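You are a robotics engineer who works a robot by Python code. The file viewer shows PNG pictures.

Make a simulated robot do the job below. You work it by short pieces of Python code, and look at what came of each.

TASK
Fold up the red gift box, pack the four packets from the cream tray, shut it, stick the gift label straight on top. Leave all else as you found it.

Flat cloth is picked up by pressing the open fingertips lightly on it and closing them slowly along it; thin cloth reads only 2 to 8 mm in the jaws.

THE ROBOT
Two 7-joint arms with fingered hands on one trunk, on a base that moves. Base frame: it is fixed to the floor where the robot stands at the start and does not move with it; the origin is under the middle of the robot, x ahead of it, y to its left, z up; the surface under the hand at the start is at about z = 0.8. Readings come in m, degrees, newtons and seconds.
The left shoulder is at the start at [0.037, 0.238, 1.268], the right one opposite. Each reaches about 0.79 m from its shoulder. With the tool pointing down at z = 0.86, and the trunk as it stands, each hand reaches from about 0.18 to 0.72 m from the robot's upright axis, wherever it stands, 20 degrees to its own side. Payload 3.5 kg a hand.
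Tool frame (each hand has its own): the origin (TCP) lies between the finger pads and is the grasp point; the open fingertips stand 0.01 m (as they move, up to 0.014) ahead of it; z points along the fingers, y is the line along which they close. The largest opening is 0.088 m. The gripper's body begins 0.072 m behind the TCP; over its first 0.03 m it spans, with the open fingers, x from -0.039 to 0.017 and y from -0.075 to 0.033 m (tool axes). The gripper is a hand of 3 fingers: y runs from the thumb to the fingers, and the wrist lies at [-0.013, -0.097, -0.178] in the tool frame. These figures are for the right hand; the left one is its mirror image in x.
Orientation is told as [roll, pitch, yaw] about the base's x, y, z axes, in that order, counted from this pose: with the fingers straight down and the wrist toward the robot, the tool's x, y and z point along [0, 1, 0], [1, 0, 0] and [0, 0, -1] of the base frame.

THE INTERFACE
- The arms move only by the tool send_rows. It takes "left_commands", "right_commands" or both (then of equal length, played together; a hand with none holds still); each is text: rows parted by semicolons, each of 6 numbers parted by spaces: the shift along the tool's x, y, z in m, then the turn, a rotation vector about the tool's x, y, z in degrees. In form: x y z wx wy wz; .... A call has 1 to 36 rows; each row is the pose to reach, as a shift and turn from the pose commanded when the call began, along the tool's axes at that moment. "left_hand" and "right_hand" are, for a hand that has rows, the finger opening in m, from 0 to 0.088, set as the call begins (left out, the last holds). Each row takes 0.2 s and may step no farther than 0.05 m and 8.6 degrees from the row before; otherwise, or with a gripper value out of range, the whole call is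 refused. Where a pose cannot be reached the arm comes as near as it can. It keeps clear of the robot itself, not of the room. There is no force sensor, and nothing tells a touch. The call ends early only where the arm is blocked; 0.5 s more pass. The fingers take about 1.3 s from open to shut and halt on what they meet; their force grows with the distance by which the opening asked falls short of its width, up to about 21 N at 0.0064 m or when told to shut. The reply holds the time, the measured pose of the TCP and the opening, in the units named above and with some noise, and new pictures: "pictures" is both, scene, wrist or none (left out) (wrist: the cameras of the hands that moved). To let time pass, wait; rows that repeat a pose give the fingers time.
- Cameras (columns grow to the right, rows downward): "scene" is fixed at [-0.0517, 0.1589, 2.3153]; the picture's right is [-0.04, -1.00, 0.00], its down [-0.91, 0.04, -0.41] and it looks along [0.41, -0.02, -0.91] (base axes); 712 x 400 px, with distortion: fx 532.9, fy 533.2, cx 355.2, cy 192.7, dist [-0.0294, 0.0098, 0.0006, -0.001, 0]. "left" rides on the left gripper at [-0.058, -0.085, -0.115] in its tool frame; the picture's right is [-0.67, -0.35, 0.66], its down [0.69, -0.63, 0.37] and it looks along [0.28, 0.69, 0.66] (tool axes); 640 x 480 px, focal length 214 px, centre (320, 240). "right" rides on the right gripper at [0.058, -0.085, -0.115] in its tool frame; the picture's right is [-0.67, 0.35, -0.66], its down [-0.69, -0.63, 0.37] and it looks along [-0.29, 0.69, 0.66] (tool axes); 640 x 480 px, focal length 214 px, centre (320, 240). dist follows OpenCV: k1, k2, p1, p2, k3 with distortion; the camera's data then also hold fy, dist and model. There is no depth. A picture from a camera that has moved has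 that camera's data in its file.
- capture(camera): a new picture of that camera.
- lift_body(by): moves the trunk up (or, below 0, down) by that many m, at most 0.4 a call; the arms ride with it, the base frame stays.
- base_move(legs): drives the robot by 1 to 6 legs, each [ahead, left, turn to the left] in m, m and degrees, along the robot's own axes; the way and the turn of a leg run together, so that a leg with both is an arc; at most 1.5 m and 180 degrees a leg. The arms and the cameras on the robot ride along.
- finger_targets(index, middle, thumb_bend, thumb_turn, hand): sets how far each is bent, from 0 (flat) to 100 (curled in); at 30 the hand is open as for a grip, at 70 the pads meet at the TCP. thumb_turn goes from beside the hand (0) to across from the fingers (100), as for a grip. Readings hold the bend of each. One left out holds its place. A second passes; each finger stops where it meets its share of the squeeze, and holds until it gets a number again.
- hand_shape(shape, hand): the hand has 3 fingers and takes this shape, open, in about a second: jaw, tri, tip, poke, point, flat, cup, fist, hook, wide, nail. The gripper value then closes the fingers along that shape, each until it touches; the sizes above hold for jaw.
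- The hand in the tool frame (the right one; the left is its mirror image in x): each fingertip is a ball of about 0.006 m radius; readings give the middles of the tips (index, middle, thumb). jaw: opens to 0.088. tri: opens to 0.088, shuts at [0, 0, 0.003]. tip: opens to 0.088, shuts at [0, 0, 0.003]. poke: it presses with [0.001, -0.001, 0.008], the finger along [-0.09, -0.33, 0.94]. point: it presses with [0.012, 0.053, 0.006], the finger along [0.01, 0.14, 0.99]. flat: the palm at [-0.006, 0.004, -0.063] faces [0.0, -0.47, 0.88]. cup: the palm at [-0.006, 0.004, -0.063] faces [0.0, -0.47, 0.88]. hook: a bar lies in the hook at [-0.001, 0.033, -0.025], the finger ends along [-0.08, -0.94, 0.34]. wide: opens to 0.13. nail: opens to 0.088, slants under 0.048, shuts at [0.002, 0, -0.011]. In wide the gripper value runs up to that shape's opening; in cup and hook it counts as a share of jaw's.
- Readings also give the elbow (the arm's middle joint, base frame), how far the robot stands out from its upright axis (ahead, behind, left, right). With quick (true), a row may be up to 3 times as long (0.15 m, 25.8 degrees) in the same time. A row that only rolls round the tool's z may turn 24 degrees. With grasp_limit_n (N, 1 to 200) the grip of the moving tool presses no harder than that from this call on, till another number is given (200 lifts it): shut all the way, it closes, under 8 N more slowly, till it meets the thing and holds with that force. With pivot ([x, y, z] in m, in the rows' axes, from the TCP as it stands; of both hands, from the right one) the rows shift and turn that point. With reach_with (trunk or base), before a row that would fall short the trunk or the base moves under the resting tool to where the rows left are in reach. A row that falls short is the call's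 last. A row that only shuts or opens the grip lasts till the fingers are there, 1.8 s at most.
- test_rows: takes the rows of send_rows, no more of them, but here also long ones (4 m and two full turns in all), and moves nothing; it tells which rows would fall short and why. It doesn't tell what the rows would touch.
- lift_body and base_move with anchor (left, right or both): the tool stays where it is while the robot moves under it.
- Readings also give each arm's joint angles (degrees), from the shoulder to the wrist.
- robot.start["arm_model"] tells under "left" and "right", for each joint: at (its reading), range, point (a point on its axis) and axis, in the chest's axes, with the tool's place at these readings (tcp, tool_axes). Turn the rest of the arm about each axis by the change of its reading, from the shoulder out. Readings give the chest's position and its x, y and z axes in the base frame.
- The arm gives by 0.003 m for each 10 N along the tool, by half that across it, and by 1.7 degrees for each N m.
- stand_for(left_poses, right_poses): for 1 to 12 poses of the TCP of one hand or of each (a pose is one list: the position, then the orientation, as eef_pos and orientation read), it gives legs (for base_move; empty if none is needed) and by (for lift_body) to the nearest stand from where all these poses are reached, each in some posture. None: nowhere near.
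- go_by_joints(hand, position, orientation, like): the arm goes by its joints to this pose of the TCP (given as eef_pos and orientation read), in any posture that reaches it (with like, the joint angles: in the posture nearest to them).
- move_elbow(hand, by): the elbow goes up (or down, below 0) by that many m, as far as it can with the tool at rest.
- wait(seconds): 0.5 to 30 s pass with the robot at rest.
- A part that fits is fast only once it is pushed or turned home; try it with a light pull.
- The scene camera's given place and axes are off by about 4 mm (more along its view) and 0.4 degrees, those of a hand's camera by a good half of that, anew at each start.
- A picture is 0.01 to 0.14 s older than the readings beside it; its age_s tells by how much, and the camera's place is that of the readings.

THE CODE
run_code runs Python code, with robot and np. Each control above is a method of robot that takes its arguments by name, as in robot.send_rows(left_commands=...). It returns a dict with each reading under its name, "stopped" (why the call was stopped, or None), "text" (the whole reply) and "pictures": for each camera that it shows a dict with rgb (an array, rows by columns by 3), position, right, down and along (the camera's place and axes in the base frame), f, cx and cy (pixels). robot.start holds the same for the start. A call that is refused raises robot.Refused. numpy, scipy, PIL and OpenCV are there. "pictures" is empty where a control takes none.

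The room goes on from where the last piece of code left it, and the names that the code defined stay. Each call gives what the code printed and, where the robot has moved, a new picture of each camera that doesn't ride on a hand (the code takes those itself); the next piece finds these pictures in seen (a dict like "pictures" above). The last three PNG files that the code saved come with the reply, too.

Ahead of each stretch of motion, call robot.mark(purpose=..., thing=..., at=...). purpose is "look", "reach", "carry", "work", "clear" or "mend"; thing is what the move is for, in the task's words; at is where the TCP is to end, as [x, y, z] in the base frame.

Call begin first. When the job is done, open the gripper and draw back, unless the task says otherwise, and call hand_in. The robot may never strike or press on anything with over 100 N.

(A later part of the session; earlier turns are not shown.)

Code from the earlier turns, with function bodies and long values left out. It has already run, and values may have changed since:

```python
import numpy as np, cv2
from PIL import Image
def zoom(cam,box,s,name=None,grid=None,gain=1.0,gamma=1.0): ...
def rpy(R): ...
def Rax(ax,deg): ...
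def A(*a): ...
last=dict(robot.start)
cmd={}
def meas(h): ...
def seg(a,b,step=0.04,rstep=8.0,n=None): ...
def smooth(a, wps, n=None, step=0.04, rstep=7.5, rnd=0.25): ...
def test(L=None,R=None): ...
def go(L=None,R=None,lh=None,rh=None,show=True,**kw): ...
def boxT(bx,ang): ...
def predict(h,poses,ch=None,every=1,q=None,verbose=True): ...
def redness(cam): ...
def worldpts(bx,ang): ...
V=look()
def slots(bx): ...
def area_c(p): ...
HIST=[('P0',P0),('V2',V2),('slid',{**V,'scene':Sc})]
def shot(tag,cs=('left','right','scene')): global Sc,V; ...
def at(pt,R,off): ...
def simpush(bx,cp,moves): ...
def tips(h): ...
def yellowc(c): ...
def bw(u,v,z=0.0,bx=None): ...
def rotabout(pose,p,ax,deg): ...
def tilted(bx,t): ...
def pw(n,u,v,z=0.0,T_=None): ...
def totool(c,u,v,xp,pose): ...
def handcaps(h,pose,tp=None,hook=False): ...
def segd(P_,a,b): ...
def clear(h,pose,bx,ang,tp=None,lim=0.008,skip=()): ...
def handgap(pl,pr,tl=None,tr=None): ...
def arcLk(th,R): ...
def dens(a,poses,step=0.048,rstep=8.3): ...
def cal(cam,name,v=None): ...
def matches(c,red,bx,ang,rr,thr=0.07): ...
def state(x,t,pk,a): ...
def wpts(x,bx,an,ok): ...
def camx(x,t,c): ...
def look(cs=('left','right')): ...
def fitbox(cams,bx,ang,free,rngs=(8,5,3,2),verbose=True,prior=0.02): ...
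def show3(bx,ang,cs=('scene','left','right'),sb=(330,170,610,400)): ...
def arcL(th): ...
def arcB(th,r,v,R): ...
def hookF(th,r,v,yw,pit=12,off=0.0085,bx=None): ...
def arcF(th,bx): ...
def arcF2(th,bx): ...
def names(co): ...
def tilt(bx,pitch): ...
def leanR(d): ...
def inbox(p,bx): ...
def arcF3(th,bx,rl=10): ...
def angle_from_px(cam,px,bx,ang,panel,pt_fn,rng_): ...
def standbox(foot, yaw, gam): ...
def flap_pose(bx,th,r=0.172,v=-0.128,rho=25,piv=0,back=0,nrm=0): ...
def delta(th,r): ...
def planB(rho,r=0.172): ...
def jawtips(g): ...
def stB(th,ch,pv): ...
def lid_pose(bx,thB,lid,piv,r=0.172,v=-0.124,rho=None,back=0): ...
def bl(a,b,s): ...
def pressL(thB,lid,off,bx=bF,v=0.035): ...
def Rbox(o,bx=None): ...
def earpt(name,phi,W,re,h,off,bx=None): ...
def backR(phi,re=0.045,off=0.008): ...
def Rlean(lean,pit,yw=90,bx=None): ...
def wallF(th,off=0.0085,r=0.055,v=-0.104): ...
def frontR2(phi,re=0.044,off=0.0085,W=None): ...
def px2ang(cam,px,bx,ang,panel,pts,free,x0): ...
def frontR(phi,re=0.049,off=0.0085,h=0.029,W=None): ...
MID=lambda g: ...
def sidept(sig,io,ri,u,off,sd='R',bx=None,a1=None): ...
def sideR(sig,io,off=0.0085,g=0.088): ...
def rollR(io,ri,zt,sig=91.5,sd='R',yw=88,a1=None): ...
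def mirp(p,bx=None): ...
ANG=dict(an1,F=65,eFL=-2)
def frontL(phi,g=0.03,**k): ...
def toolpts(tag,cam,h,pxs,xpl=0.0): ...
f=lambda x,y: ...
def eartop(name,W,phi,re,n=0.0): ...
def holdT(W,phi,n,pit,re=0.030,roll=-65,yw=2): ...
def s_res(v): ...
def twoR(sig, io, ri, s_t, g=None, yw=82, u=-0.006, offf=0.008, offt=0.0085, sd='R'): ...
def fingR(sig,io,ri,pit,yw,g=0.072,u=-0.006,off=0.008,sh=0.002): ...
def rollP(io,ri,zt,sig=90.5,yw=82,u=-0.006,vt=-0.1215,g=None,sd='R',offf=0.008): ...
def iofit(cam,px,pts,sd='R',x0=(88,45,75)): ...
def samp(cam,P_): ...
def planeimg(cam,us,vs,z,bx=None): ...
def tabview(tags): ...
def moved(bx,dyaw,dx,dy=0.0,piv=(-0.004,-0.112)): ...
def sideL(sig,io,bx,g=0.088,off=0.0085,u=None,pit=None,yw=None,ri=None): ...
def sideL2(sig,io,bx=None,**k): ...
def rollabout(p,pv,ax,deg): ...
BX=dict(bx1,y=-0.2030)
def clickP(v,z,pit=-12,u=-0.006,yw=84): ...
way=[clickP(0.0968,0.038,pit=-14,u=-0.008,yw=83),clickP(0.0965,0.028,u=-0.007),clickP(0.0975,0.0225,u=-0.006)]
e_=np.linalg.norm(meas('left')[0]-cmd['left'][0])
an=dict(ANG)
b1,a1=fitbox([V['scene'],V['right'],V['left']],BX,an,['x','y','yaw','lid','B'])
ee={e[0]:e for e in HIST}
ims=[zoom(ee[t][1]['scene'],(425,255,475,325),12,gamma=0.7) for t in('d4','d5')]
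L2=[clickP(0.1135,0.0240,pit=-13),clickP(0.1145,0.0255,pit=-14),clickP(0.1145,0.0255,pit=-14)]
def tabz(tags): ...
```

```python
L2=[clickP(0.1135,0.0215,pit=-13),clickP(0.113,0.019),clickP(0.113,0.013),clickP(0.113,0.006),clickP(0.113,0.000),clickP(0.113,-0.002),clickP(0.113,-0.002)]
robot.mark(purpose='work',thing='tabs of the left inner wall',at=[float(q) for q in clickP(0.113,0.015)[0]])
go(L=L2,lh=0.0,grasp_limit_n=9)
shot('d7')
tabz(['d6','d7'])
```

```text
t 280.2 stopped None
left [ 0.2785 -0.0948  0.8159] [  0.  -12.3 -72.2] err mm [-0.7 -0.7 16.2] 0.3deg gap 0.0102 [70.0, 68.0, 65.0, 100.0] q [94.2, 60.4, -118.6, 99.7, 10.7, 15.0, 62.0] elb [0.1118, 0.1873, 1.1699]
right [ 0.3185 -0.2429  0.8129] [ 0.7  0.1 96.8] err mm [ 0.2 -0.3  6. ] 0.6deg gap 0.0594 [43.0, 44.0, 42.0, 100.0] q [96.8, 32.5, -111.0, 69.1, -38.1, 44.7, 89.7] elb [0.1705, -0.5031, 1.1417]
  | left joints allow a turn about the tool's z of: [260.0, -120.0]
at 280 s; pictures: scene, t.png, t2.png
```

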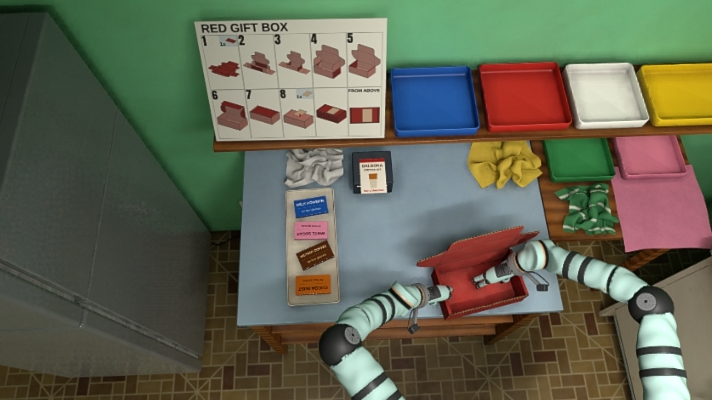

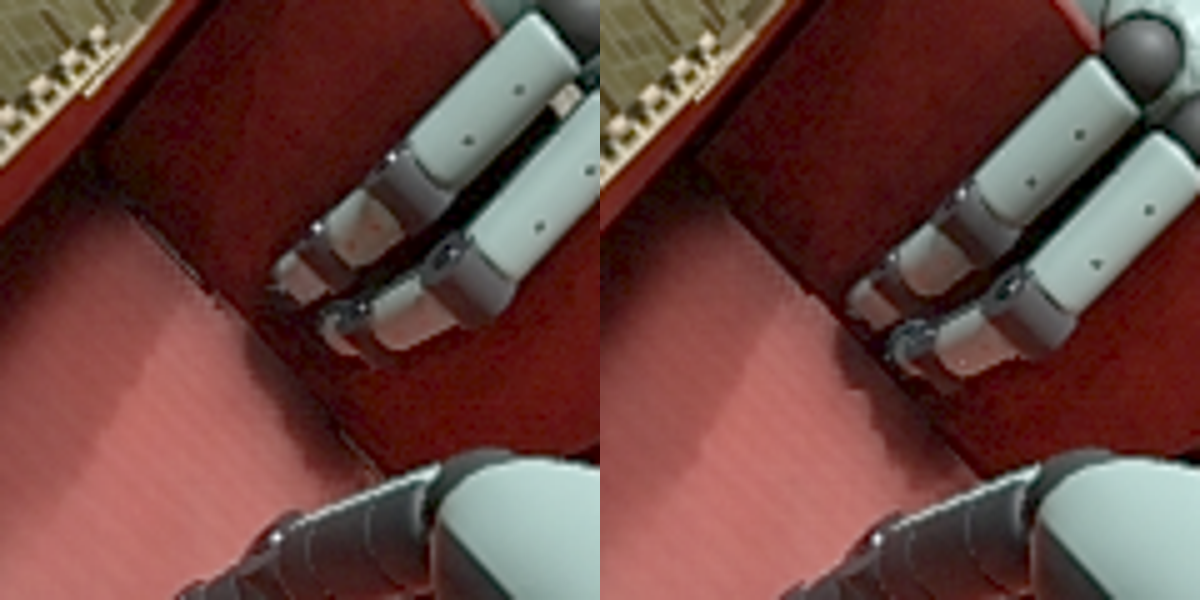

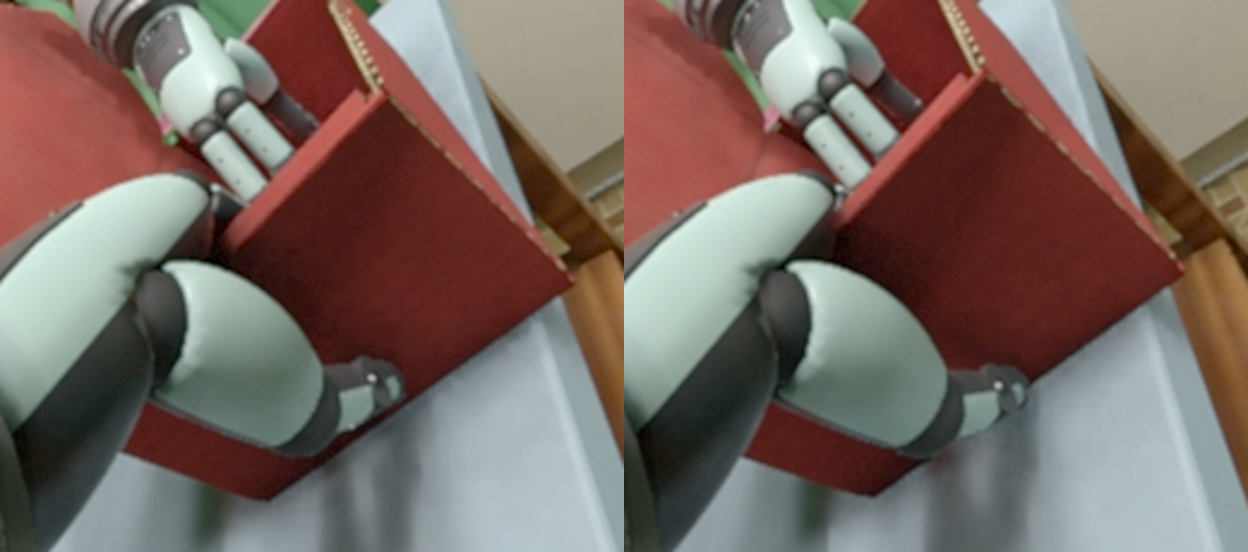

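```python
an=dict(ANG);an.update(SL=90,spL=90,IL=90,B=85,lid=5.5,eBL=90,eFL=90,tuck=0)
b1,a1=fitbox([V['scene'],V['right'],V['left']],BX,an,['x','y','yaw','lid','B','tuck'])
show3(b1,a1)
BX.update(x=float(b1['x']),y=float(b1['y']),yaw=float(b1['yaw']));ANG.update(a1)
def tuckpt(s,tau,v=0.0,ang=None,bx=None,off=0.0):
    a=dict(ang or ANG);a['tuck']=tau;T_=boxT(bx or BX,a)['tuck'];return T_[0]@A(0.2755+s,v,-off)+T_[1]
print(inbox(tuckpt(0,0),BX),inbox(tuckpt(0.072,ANG['tuck']),BX))
def tuckP(tau,pit,s=0.045,v=-0.01,back=0.0):
    Rm=Rbox([0,pit,0]);return (tuckpt(s,tau,v)-Rm[:,2]*(0.003+back),Rm)
w0=cmd['right']
wps=[(bw(0.0,-0.040,0.06),Rbox([0,0,82])),(bw(-0.015,-0.035,0.15),Rbox([0,-10,52])),(bw(-0.02,-0.02,0.255),Rbox([0,-22,15])),(bw(0.012,-0.012,0.30),Rbox([0,-25,0])),tuckP(0,-25,back=0.042),tuckP(0,-25,back=0.02),tuckP(0,-25)]
Rp=smooth(w0,wps,step=0.042,rstep=8.0);print(len(Rp))
for p in Rp: print(inbox(p[0],BX).round(3),np.round(rpy(p[1])),clear('right',p,BX,ANG,jawtips(0.05),0.012),round(handgap(cmd['left'],p,None,jawtips(0.05))[0],3))
F2=[tuckP(t,p) for t,p in [(3,-33),(8,-41),(15,-49),(24,-57),(35,-64),(47,-71),(60,-78),(73,-85),(84,-90),(90,-92)]]
o=predict('right',Rp+F2)
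print([np.round(x[0]).astype(int).tolist() for x in o[::3]])
print(test(None,Rp+F2))
for p,t in zip(F2,[3,8,15,24,35,47,60,73,84,90]): print(t,clear('right',p,BX,dict(ANG,tuck=t),jawtips(0.003),0.012),round(handgap(cmd['left'],p,None,jawtips(0.003))[0],3))
```

```text
fit {'x': 0.3081, 'y': -0.2031, 'z': 0.8017, 'yaw': 11.7} {'B': 84.7, 'lid': 6.6, 'F': 90.0, 'eBR': 90.0, 'eFR': 90.0, 'eBL': 90.0, 'eFL': 90.0, 'SR': 90.0, 'spR': 90.0, 'IR': 90.0, 'SL': 90.0, 'spL': 90.0, 'IL': 90.0, 'tuck': 0.4} n [186, 69, 115] med 0.33
[ 0.0705 -0.      0.2086] [ 0.0684 -0.      0.2806]
15
[ 0.001 -0.04   0.029] [ 1.  0. 96.] wrist/dR:12 0.074
[-0.002 -0.039  0.067] [-0. -1. 90.]  0.078
[-0.006 -0.038  0.093] [-1. -4. 83.]  0.084
[-0.009 -0.037  0.115] [-1. -6. 75.]  0.093
[-0.012 -0.035  0.136] [-1. -9. 68.]  0.103
[-0.014 -0.033  0.158] [ -1. -11.  61.]  0.116
[-0.016 -0.031  0.178] [ -1. -13.  54.]  0.131
[-0.017 -0.028  0.199] [ -1. -16.  47.]  0.147
[-0.018 -0.025  0.22 ] [ -1. -18.  39.]  0.164
[-0.016 -0.022  0.24 ] [ -1. -20.  32.]  0.183
[-0.012 -0.019  0.262] [ -0. -22.  25.]  0.194
[ 0.001 -0.015  0.284] [ -0. -24.  17.]  0.206
[ 0.033 -0.011  0.297] [  0. -25.  12.]  0.213
[ 0.061 -0.01   0.273] [  0. -25.  12.]  0.194
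[ 0.068 -0.01   0.256] [  0. -25.  12.]  0.182
right max err 0.0mm 0.0deg elbow z min 1.071 end [ 0.156 -0.492  1.071] wrist z 0.906 1.219 q [  84.   26. -106.   96.   -5. -134.  170.]
[[99, 34, -111, 71, -38, 44, 92], [113, 45, -118, 94, -28, 18, 120], [132, 45, -132, 111, -7, -11, 140], [150, 37, -139, 120, 22, -33, 153], [161, 20, -145, 108, 54, -32, 153], [150, 19, -142, 105, 45, -50, 166], [122, 31, -119, 113, 37, -105, 170], [97, 30, -110, 108, 15, -130, 170], [84, 26, -106, 96, -5, -134, 170]]
every row is in reach
right fingertips at the last pose, as now bent (base frame): [[0.334, -0.203, 1.044], [0.336, -0.218, 1.043], [0.337, -0.208, 0.974]]
3 middle2/tuck:-5 middle3/tuck:-3 index2/tuck:-1 thumb3/tuck:-1 index3/tuck:0 index1/tuck:8 middle1/tuck:8 0.188
8 middle2/tuck:-6 middle3/tuck:-4 index2/tuck:-2 index3/tuck:-1 thumb3/tuck:-1 index1/tuck:8 middle1/tuck:8 0.179
15 middle2/tuck:-7 middle3/tuck:-4 index2/tuck:-3 index3/tuck:-1 thumb3/tuck:-1 index1/tuck:8 middle1/tuck:8 0.171
24 middle2/tuck:-6 middle3/tuck:-4 index2/tuck:-2 index3/tuck:-1 thumb3/tuck:-1 index1/tuck:8 middle1/tuck:8 0.163
35 middle2/tuck:-5 middle3/tuck:-2 thumb3/tuck:-1 index2/tuck:0 index3/tuck:0 index1/tuck:8 middle1/tuck:8 0.152
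47 middle2/tuck:-2 middle3/tuck:-1 thumb3/tuck:-1 index3/tuck:0 index2/tuck:2 middle1/tuck:8 index1/tuck:9 0.135
60 index3/tuck:0 middle2/tuck:0 middle3/tuck:0 thumb3/tuck:0 index2/tuck:4 middle1/tuck:9 index1/tuck:11 0.117
73 index3/tuck:0 thumb3/tuck:0 middle3/tuck:1 middle2/tuck:2 index2/tuck:6 middle1/tuck:11 0.099
84 index3/tuck:0 thumb3/tuck:0 middle3/tuck:1 middle2/tuck:4 index2/tuck:7 0.085
90 index3/tuck:0 middle3/tuck:0 thumb3/tuck:0 middle2/tuck:5 index2/tuck:8 0.078
at 280 s; pictures: scene, a.png, l.png, r.png
```

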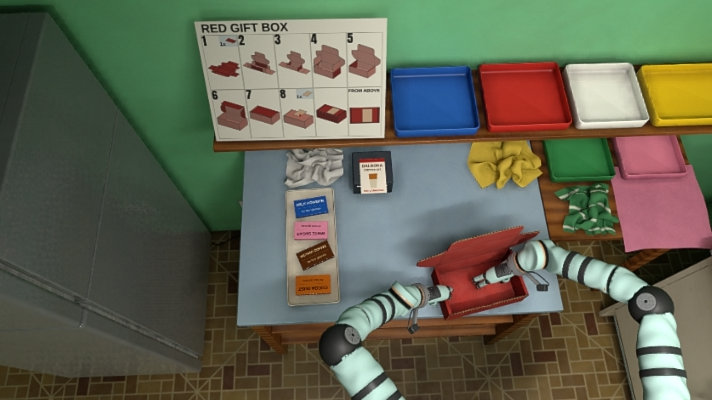

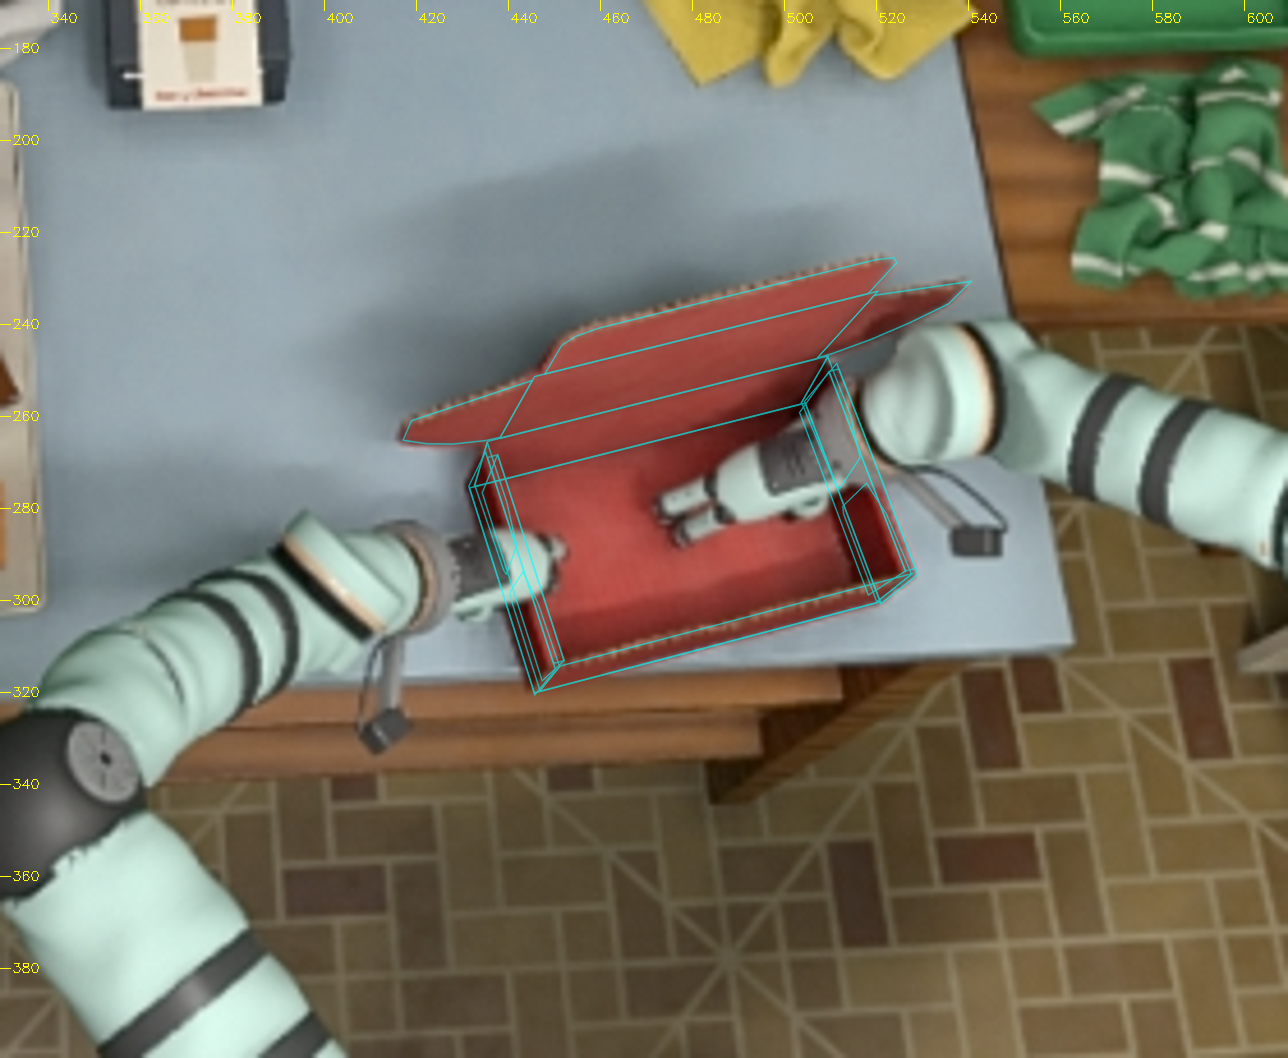

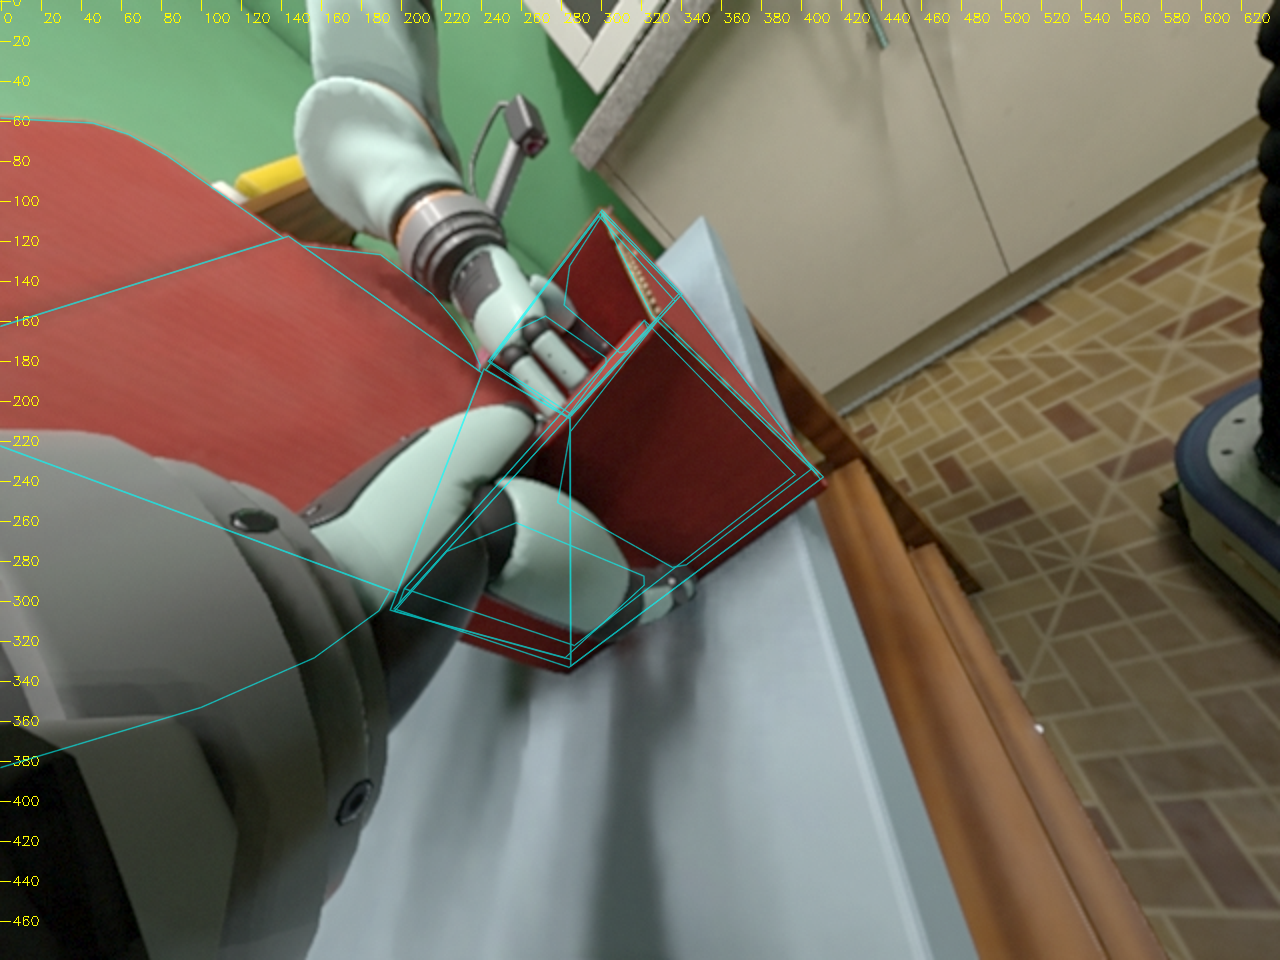

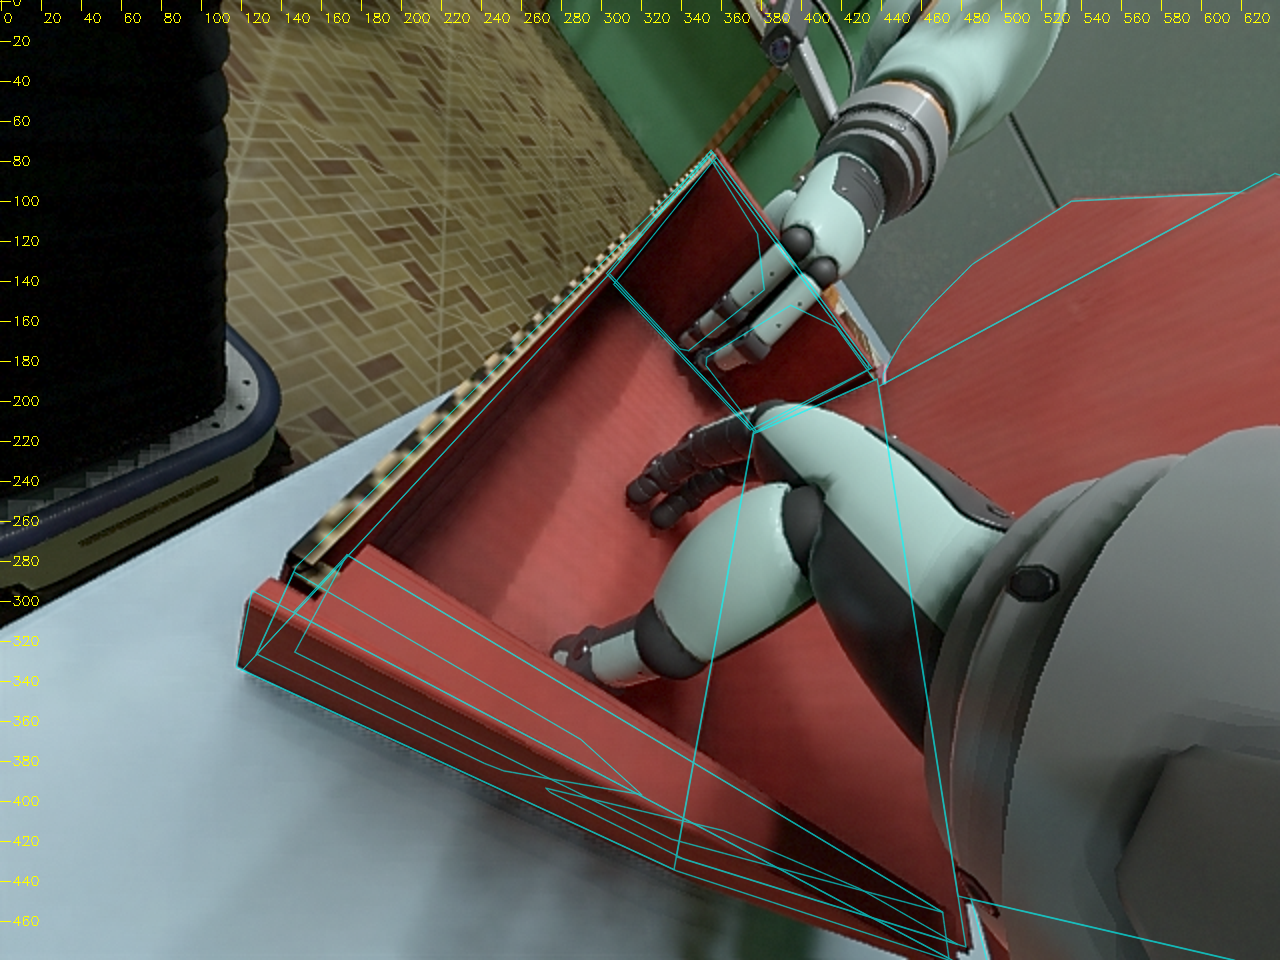

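```python
def tuckP(tau,pit,s=0.045,v=-0.01,back=0.0,gam=0):
    Rm=Rbox([0,pit,0])@Rax('y',gam);return (tuckpt(s,tau,v)-Rm[:,2]*(0.003+back),Rm)
TS=[(3,-31),(8,-37),(15,-45),(24,-53),(35,-61),(47,-68),(60,-75),(73,-81),(84,-85),(90,-87)]
for gam in(-20,0,15,30):
  for v in(-0.01,):
    wps=[(bw(0.0,-0.040,0.06),Rbox([0,0,82])),(bw(-0.015,-0.035,0.15),Rbox([0,-10,52])@Rax('y',gam*.4)),(bw(-0.02,-0.03,0.255),Rbox([0,-22,15])@Rax('y',gam*.9)),(bw(0.012,-0.02,0.30),Rbox([0,-25,0])@Rax('y',gam)),tuckP(0,-25,back=0.042,gam=gam,v=v),tuckP(0,-25,back=0.02,gam=gam,v=v),tuckP(0,-25,gam=gam,v=v)]
    Rp=smooth(w0,wps,step=0.042,rstep=8.0)
    F2=[tuckP(t,p,gam=gam,v=v) for t,p in TS]
    print(gam,v,len(Rp));o=predict('right',Rp+F2)
    print([np.round(x[0]).astype(int).tolist() for x in o[len(Rp)-1::3]])
    print(test(None,Rp+F2).split('\n')[0])
```

```text
-20 -0.01 16
right max err 0.2mm 0.1deg elbow z min 1.054 end [ 0.153 -0.45   1.054] wrist z 0.922 1.211 q [  83.   18. -100.   92.   21. -155.  170.]
[[155, 5, -145, 93, 86, -44, 127], [154, -1, -145, 102, 73, -70, 167], [103, 22, -104, 104, 52, -148, 170], [85, 18, -100, 94, 25, -156, 170]]
every row is in reach
0 -0.01 15
right max err 0.0mm 0.0deg elbow z min 1.088 end [ 0.16  -0.492  1.088] wrist z 0.922 1.219 q [  87.   27. -108.  100.    1. -133.  170.]
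[[152, 17, -144, 100, 51, -34, 154], [138, 26, -131, 111, 43, -80, 170], [107, 32, -112, 113, 27, -123, 170], [89, 28, -108, 102, 4, -133, 170]]
every row is in reach
15 -0.01 15
right max err 0.0mm 0.0deg elbow z min 1.094 end [ 0.155 -0.53   1.094] wrist z 0.921 1.209 q [  86.   34. -108.  102.  -21. -113.  170.]
[[141, 34, -134, 103, 31, -35, 160], [127, 39, -124, 113, 21, -72, 170], [104, 39, -113, 114, 3, -103, 170], [88, 35, -109, 104, -18, -113, 170]]
every row is in reach
30 -0.01 15
right max err 0.0mm 0.0deg elbow z min 1.056 end [ 0.129 -0.58   1.056] wrist z 0.92 1.188 q [ 74.  42. -94.  99. -54. -84. 170.]
[[124, 47, -118, 104, 16, -31, 159], [110, 50, -109, 112, -3, -57, 166], [94, 47, -105, 111, -25, -79, 170], [77, 43, -96, 101, -49, -85, 170]]
every row is in reach
at 280 s; pictures: scene
```

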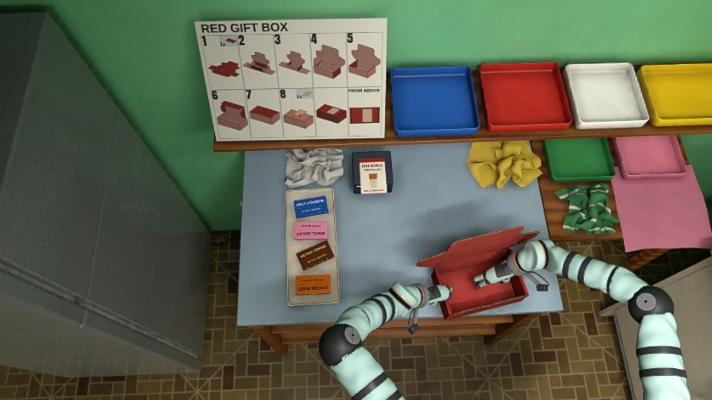

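```python
gam=20
wps=[(bw(0.0,-0.040,0.06),Rbox([0,0,82])),(bw(-0.015,-0.038,0.15),Rbox([0,-10,52])@Rax('y',gam*.4)),(bw(-0.02,-0.038,0.255),Rbox([0,-22,15])@Rax('y',gam*.9)),(bw(0.012,-0.03,0.302),Rbox([0,-25,0])@Rax('y',gam)),tuckP(0,-25,back=0.044,gam=gam),tuckP(0,-25,back=0.02,gam=gam),tuckP(0,-25,gam=gam)]
Rp=smooth(cmd['right'],wps,n=17,step=0.042,rstep=8.0)
for p in Rp: print(inbox(p[0],BX).round(3),clear('right',p,BX,ANG,jawtips(0.05),0.012))
Lp=seg(cmd['left'],clickP(0.113,0.007),n=2)
print(test(Lp,Rp).split('\n')[0])
robot.mark(purpose='reach',thing='tuck flap of the red gift box',at=[float(q) for q in Rp[-1][0]])
go(L=Lp,R=Rp,lh=0.0,rh=0.05,grasp_limit_n=200)
shot('d8')
b1,a1=fitbox([V['scene'],V['right'],V['left']],BX,ANG,['x','y','yaw','lid','B','tuck'])
show3(b1,a1)
```

```text
[ 0.001 -0.041  0.026] wrist/dR:10
[-0.001 -0.04   0.06 ] 
[-0.004 -0.039  0.084] 
[-0.007 -0.039  0.104] 
[-0.01  -0.039  0.123] 
[-0.013 -0.038  0.141] 
[-0.015 -0.038  0.16 ] 
[-0.016 -0.038  0.178] 
[-0.017 -0.038  0.197] 
[-0.018 -0.038  0.215] 
[-0.017 -0.038  0.234] 
[-0.014 -0.037  0.253] 
[-0.007 -0.035  0.273] 
[ 0.01  -0.031  0.294] 
[ 0.043 -0.027  0.294] 
[ 0.062 -0.016  0.269] 
[ 0.068 -0.011  0.256] 
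every row is in reach
t 284.6 stopped None
left [ 0.279  -0.0943  0.8164] [  0.  -12.  -72.4] err mm [-0.3 -0.7  7.7] 0.1deg gap 0.0075 [70.0, 68.0, 66.0, 100.0] q [94.5, 60.7, -118.8, 100.4, 10.8, 14.3, 62.1] elb [0.1103, 0.1864, 1.1736]
right [ 0.3788 -0.2002  1.0582] [ 19.9 -25.2  12. ] err mm [ 1.7 -0.2  0.3] 0.3deg gap 0.0496 [48.0, 48.0, 47.0, 100.0] q [128.1, 44.8, -117.3, 105.5, 35.6, -39.6, 143.7] elb [0.1219, -0.5213, 1.3126]
  | left joints allow a turn about the tool's z of: [260.0, -120.0] / right joints allow a turn about the tool's z of: [110.0, -360.0]
fit {'x': 0.3083, 'y': -0.2015, 'z': 0.8017, 'yaw': 11.7} {'B': 84.8, 'lid': 6.9, 'F': 90.0, 'eBR': 90.0, 'eFR': 90.0, 'eBL': 90.0, 'eFL': 90.0, 'SR': 90.0, 'spR': 90.0, 'IR': 90.0, 'SL': 90.0, 'spL': 90.0, 'IL': 90.0, 'tuck': 0.3} n [186, 87, 164] med 0.45
at 285 s; pictures: scene, a.png, l.png, r.png
```

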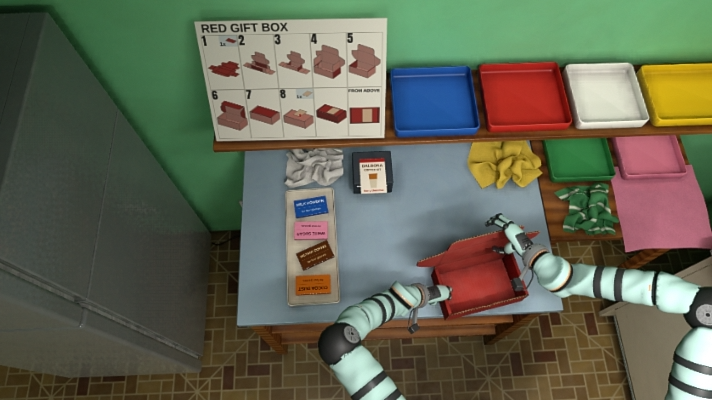

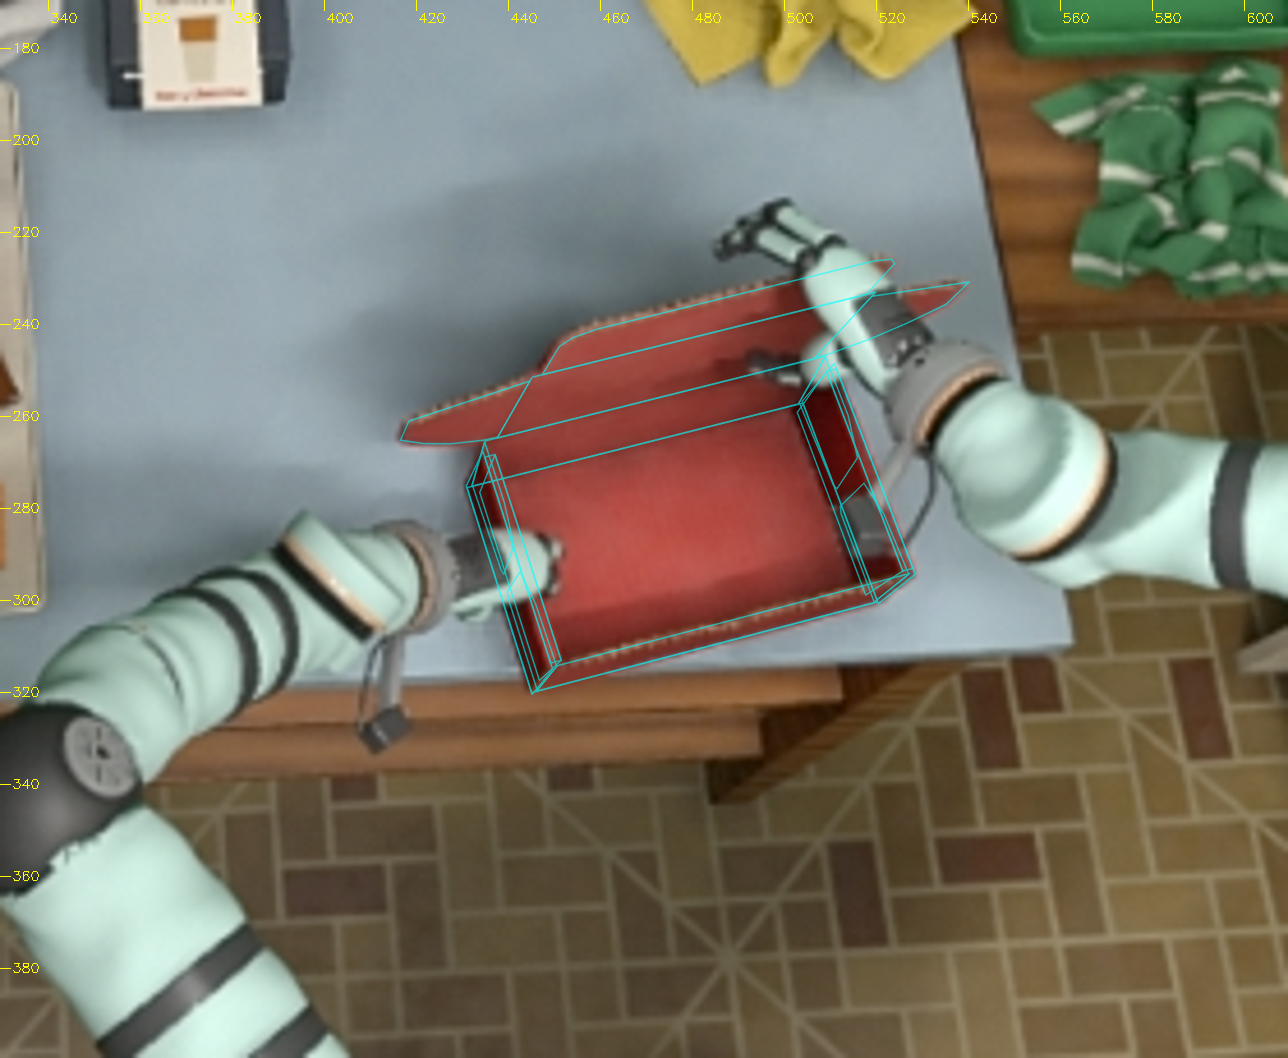

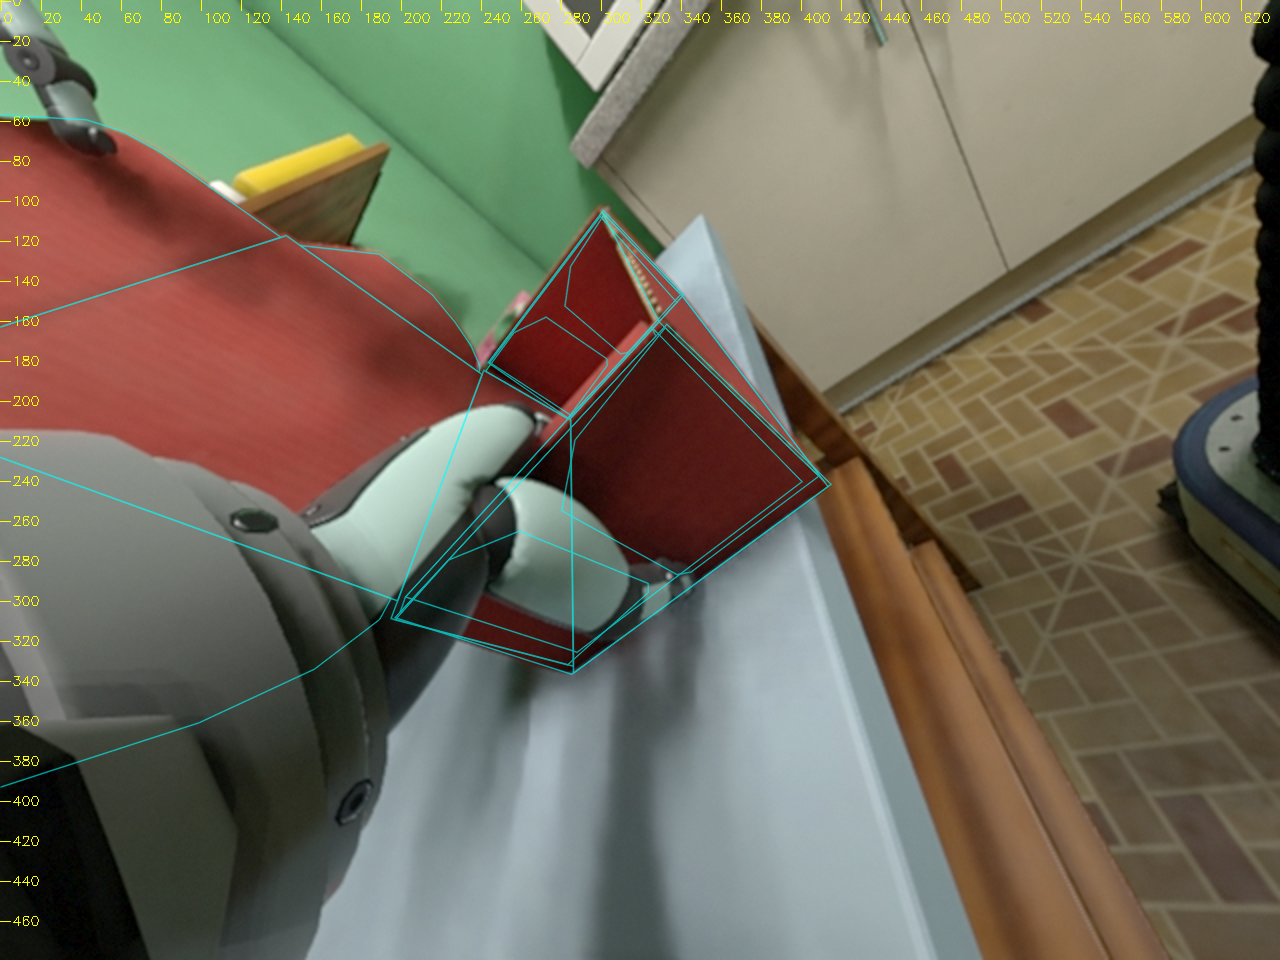

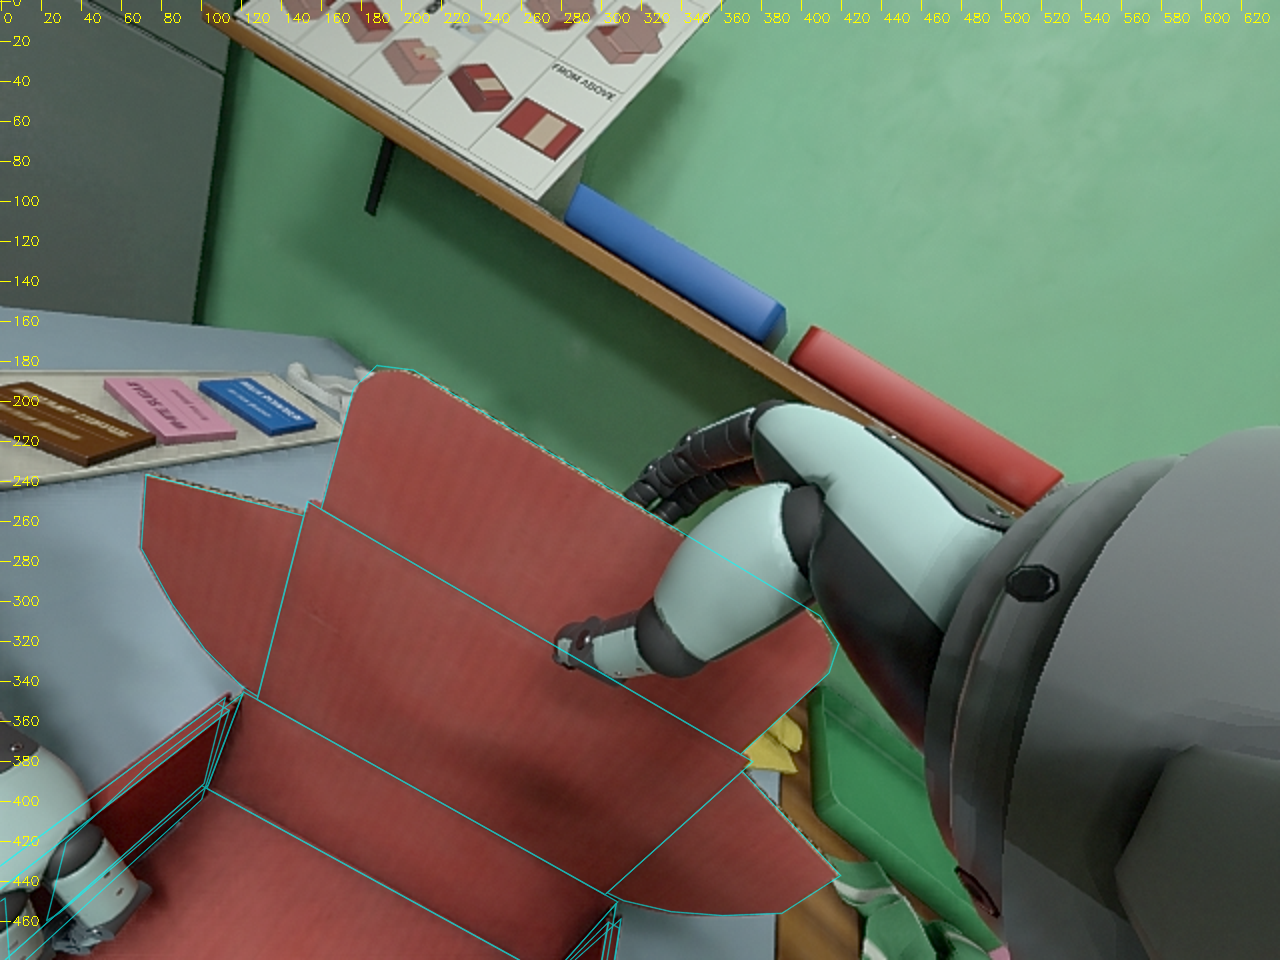

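```python
F2=[tuckP(t,p,gam=gam) for t,p in TS]
Rp=[cmd['right']]+dens(cmd['right'],F2[:5],0.03,8.4)
robot.mark(purpose='work',thing='tuck flap of the red gift box',at=[float(q) for q in F2[4][0]])
go(R=Rp,rh=0.0,grasp_limit_n=200)
shot('d9')
b1,a1=fitbox([V['scene'],V['right'],V['left']],BX,dict(ANG,tuck=35),['x','y','yaw','lid','B','tuck'])
show3(b1,a1)
```

```text
t 288.1 stopped None
left [ 0.28   -0.0948  0.8165] [  0.  -12.  -72.3] err mm [ 0.7 -1.2  7.8] 0.0deg gap 0.0075 [70.0, 68.0, 66.0, 100.0] q [94.8, 60.7, -119.0, 100.4, 10.8, 14.5, 62.2] elb [0.1121, 0.1881, 1.1721]
right [ 0.349  -0.2061  1.0483] [ 19.5 -60.6  12.1] err mm [-1.8 -0.6  0.4] 0.5deg gap 0.0 [70.0, 71.0, 70.0, 100.0] q [94.2, 47.5, -96.3, 117.0, -4.0, -81.3, 151.6] elb [0.1494, -0.5764, 1.1585]
  | right joints allow a turn about the tool's z of: [100.0, -170.0]
fit {'x': 0.3089, 'y': -0.2023, 'z': 0.8017, 'yaw': 11.8} {'B': 84.9, 'lid': 8.2, 'F': 90.0, 'eBR': 90.0, 'eFR': 90.0, 'eBL': 90.0, 'eFL': 90.0, 'SR': 90.0, 'spR': 90.0, 'IR': 90.0, 'SL': 90.0, 'spL': 90.0, 'IL': 90.0, 'tuck': 29.6} n [190, 32, 168] med 0.40
at 288 s; pictures: scene, a.png, l.png, r.png
```

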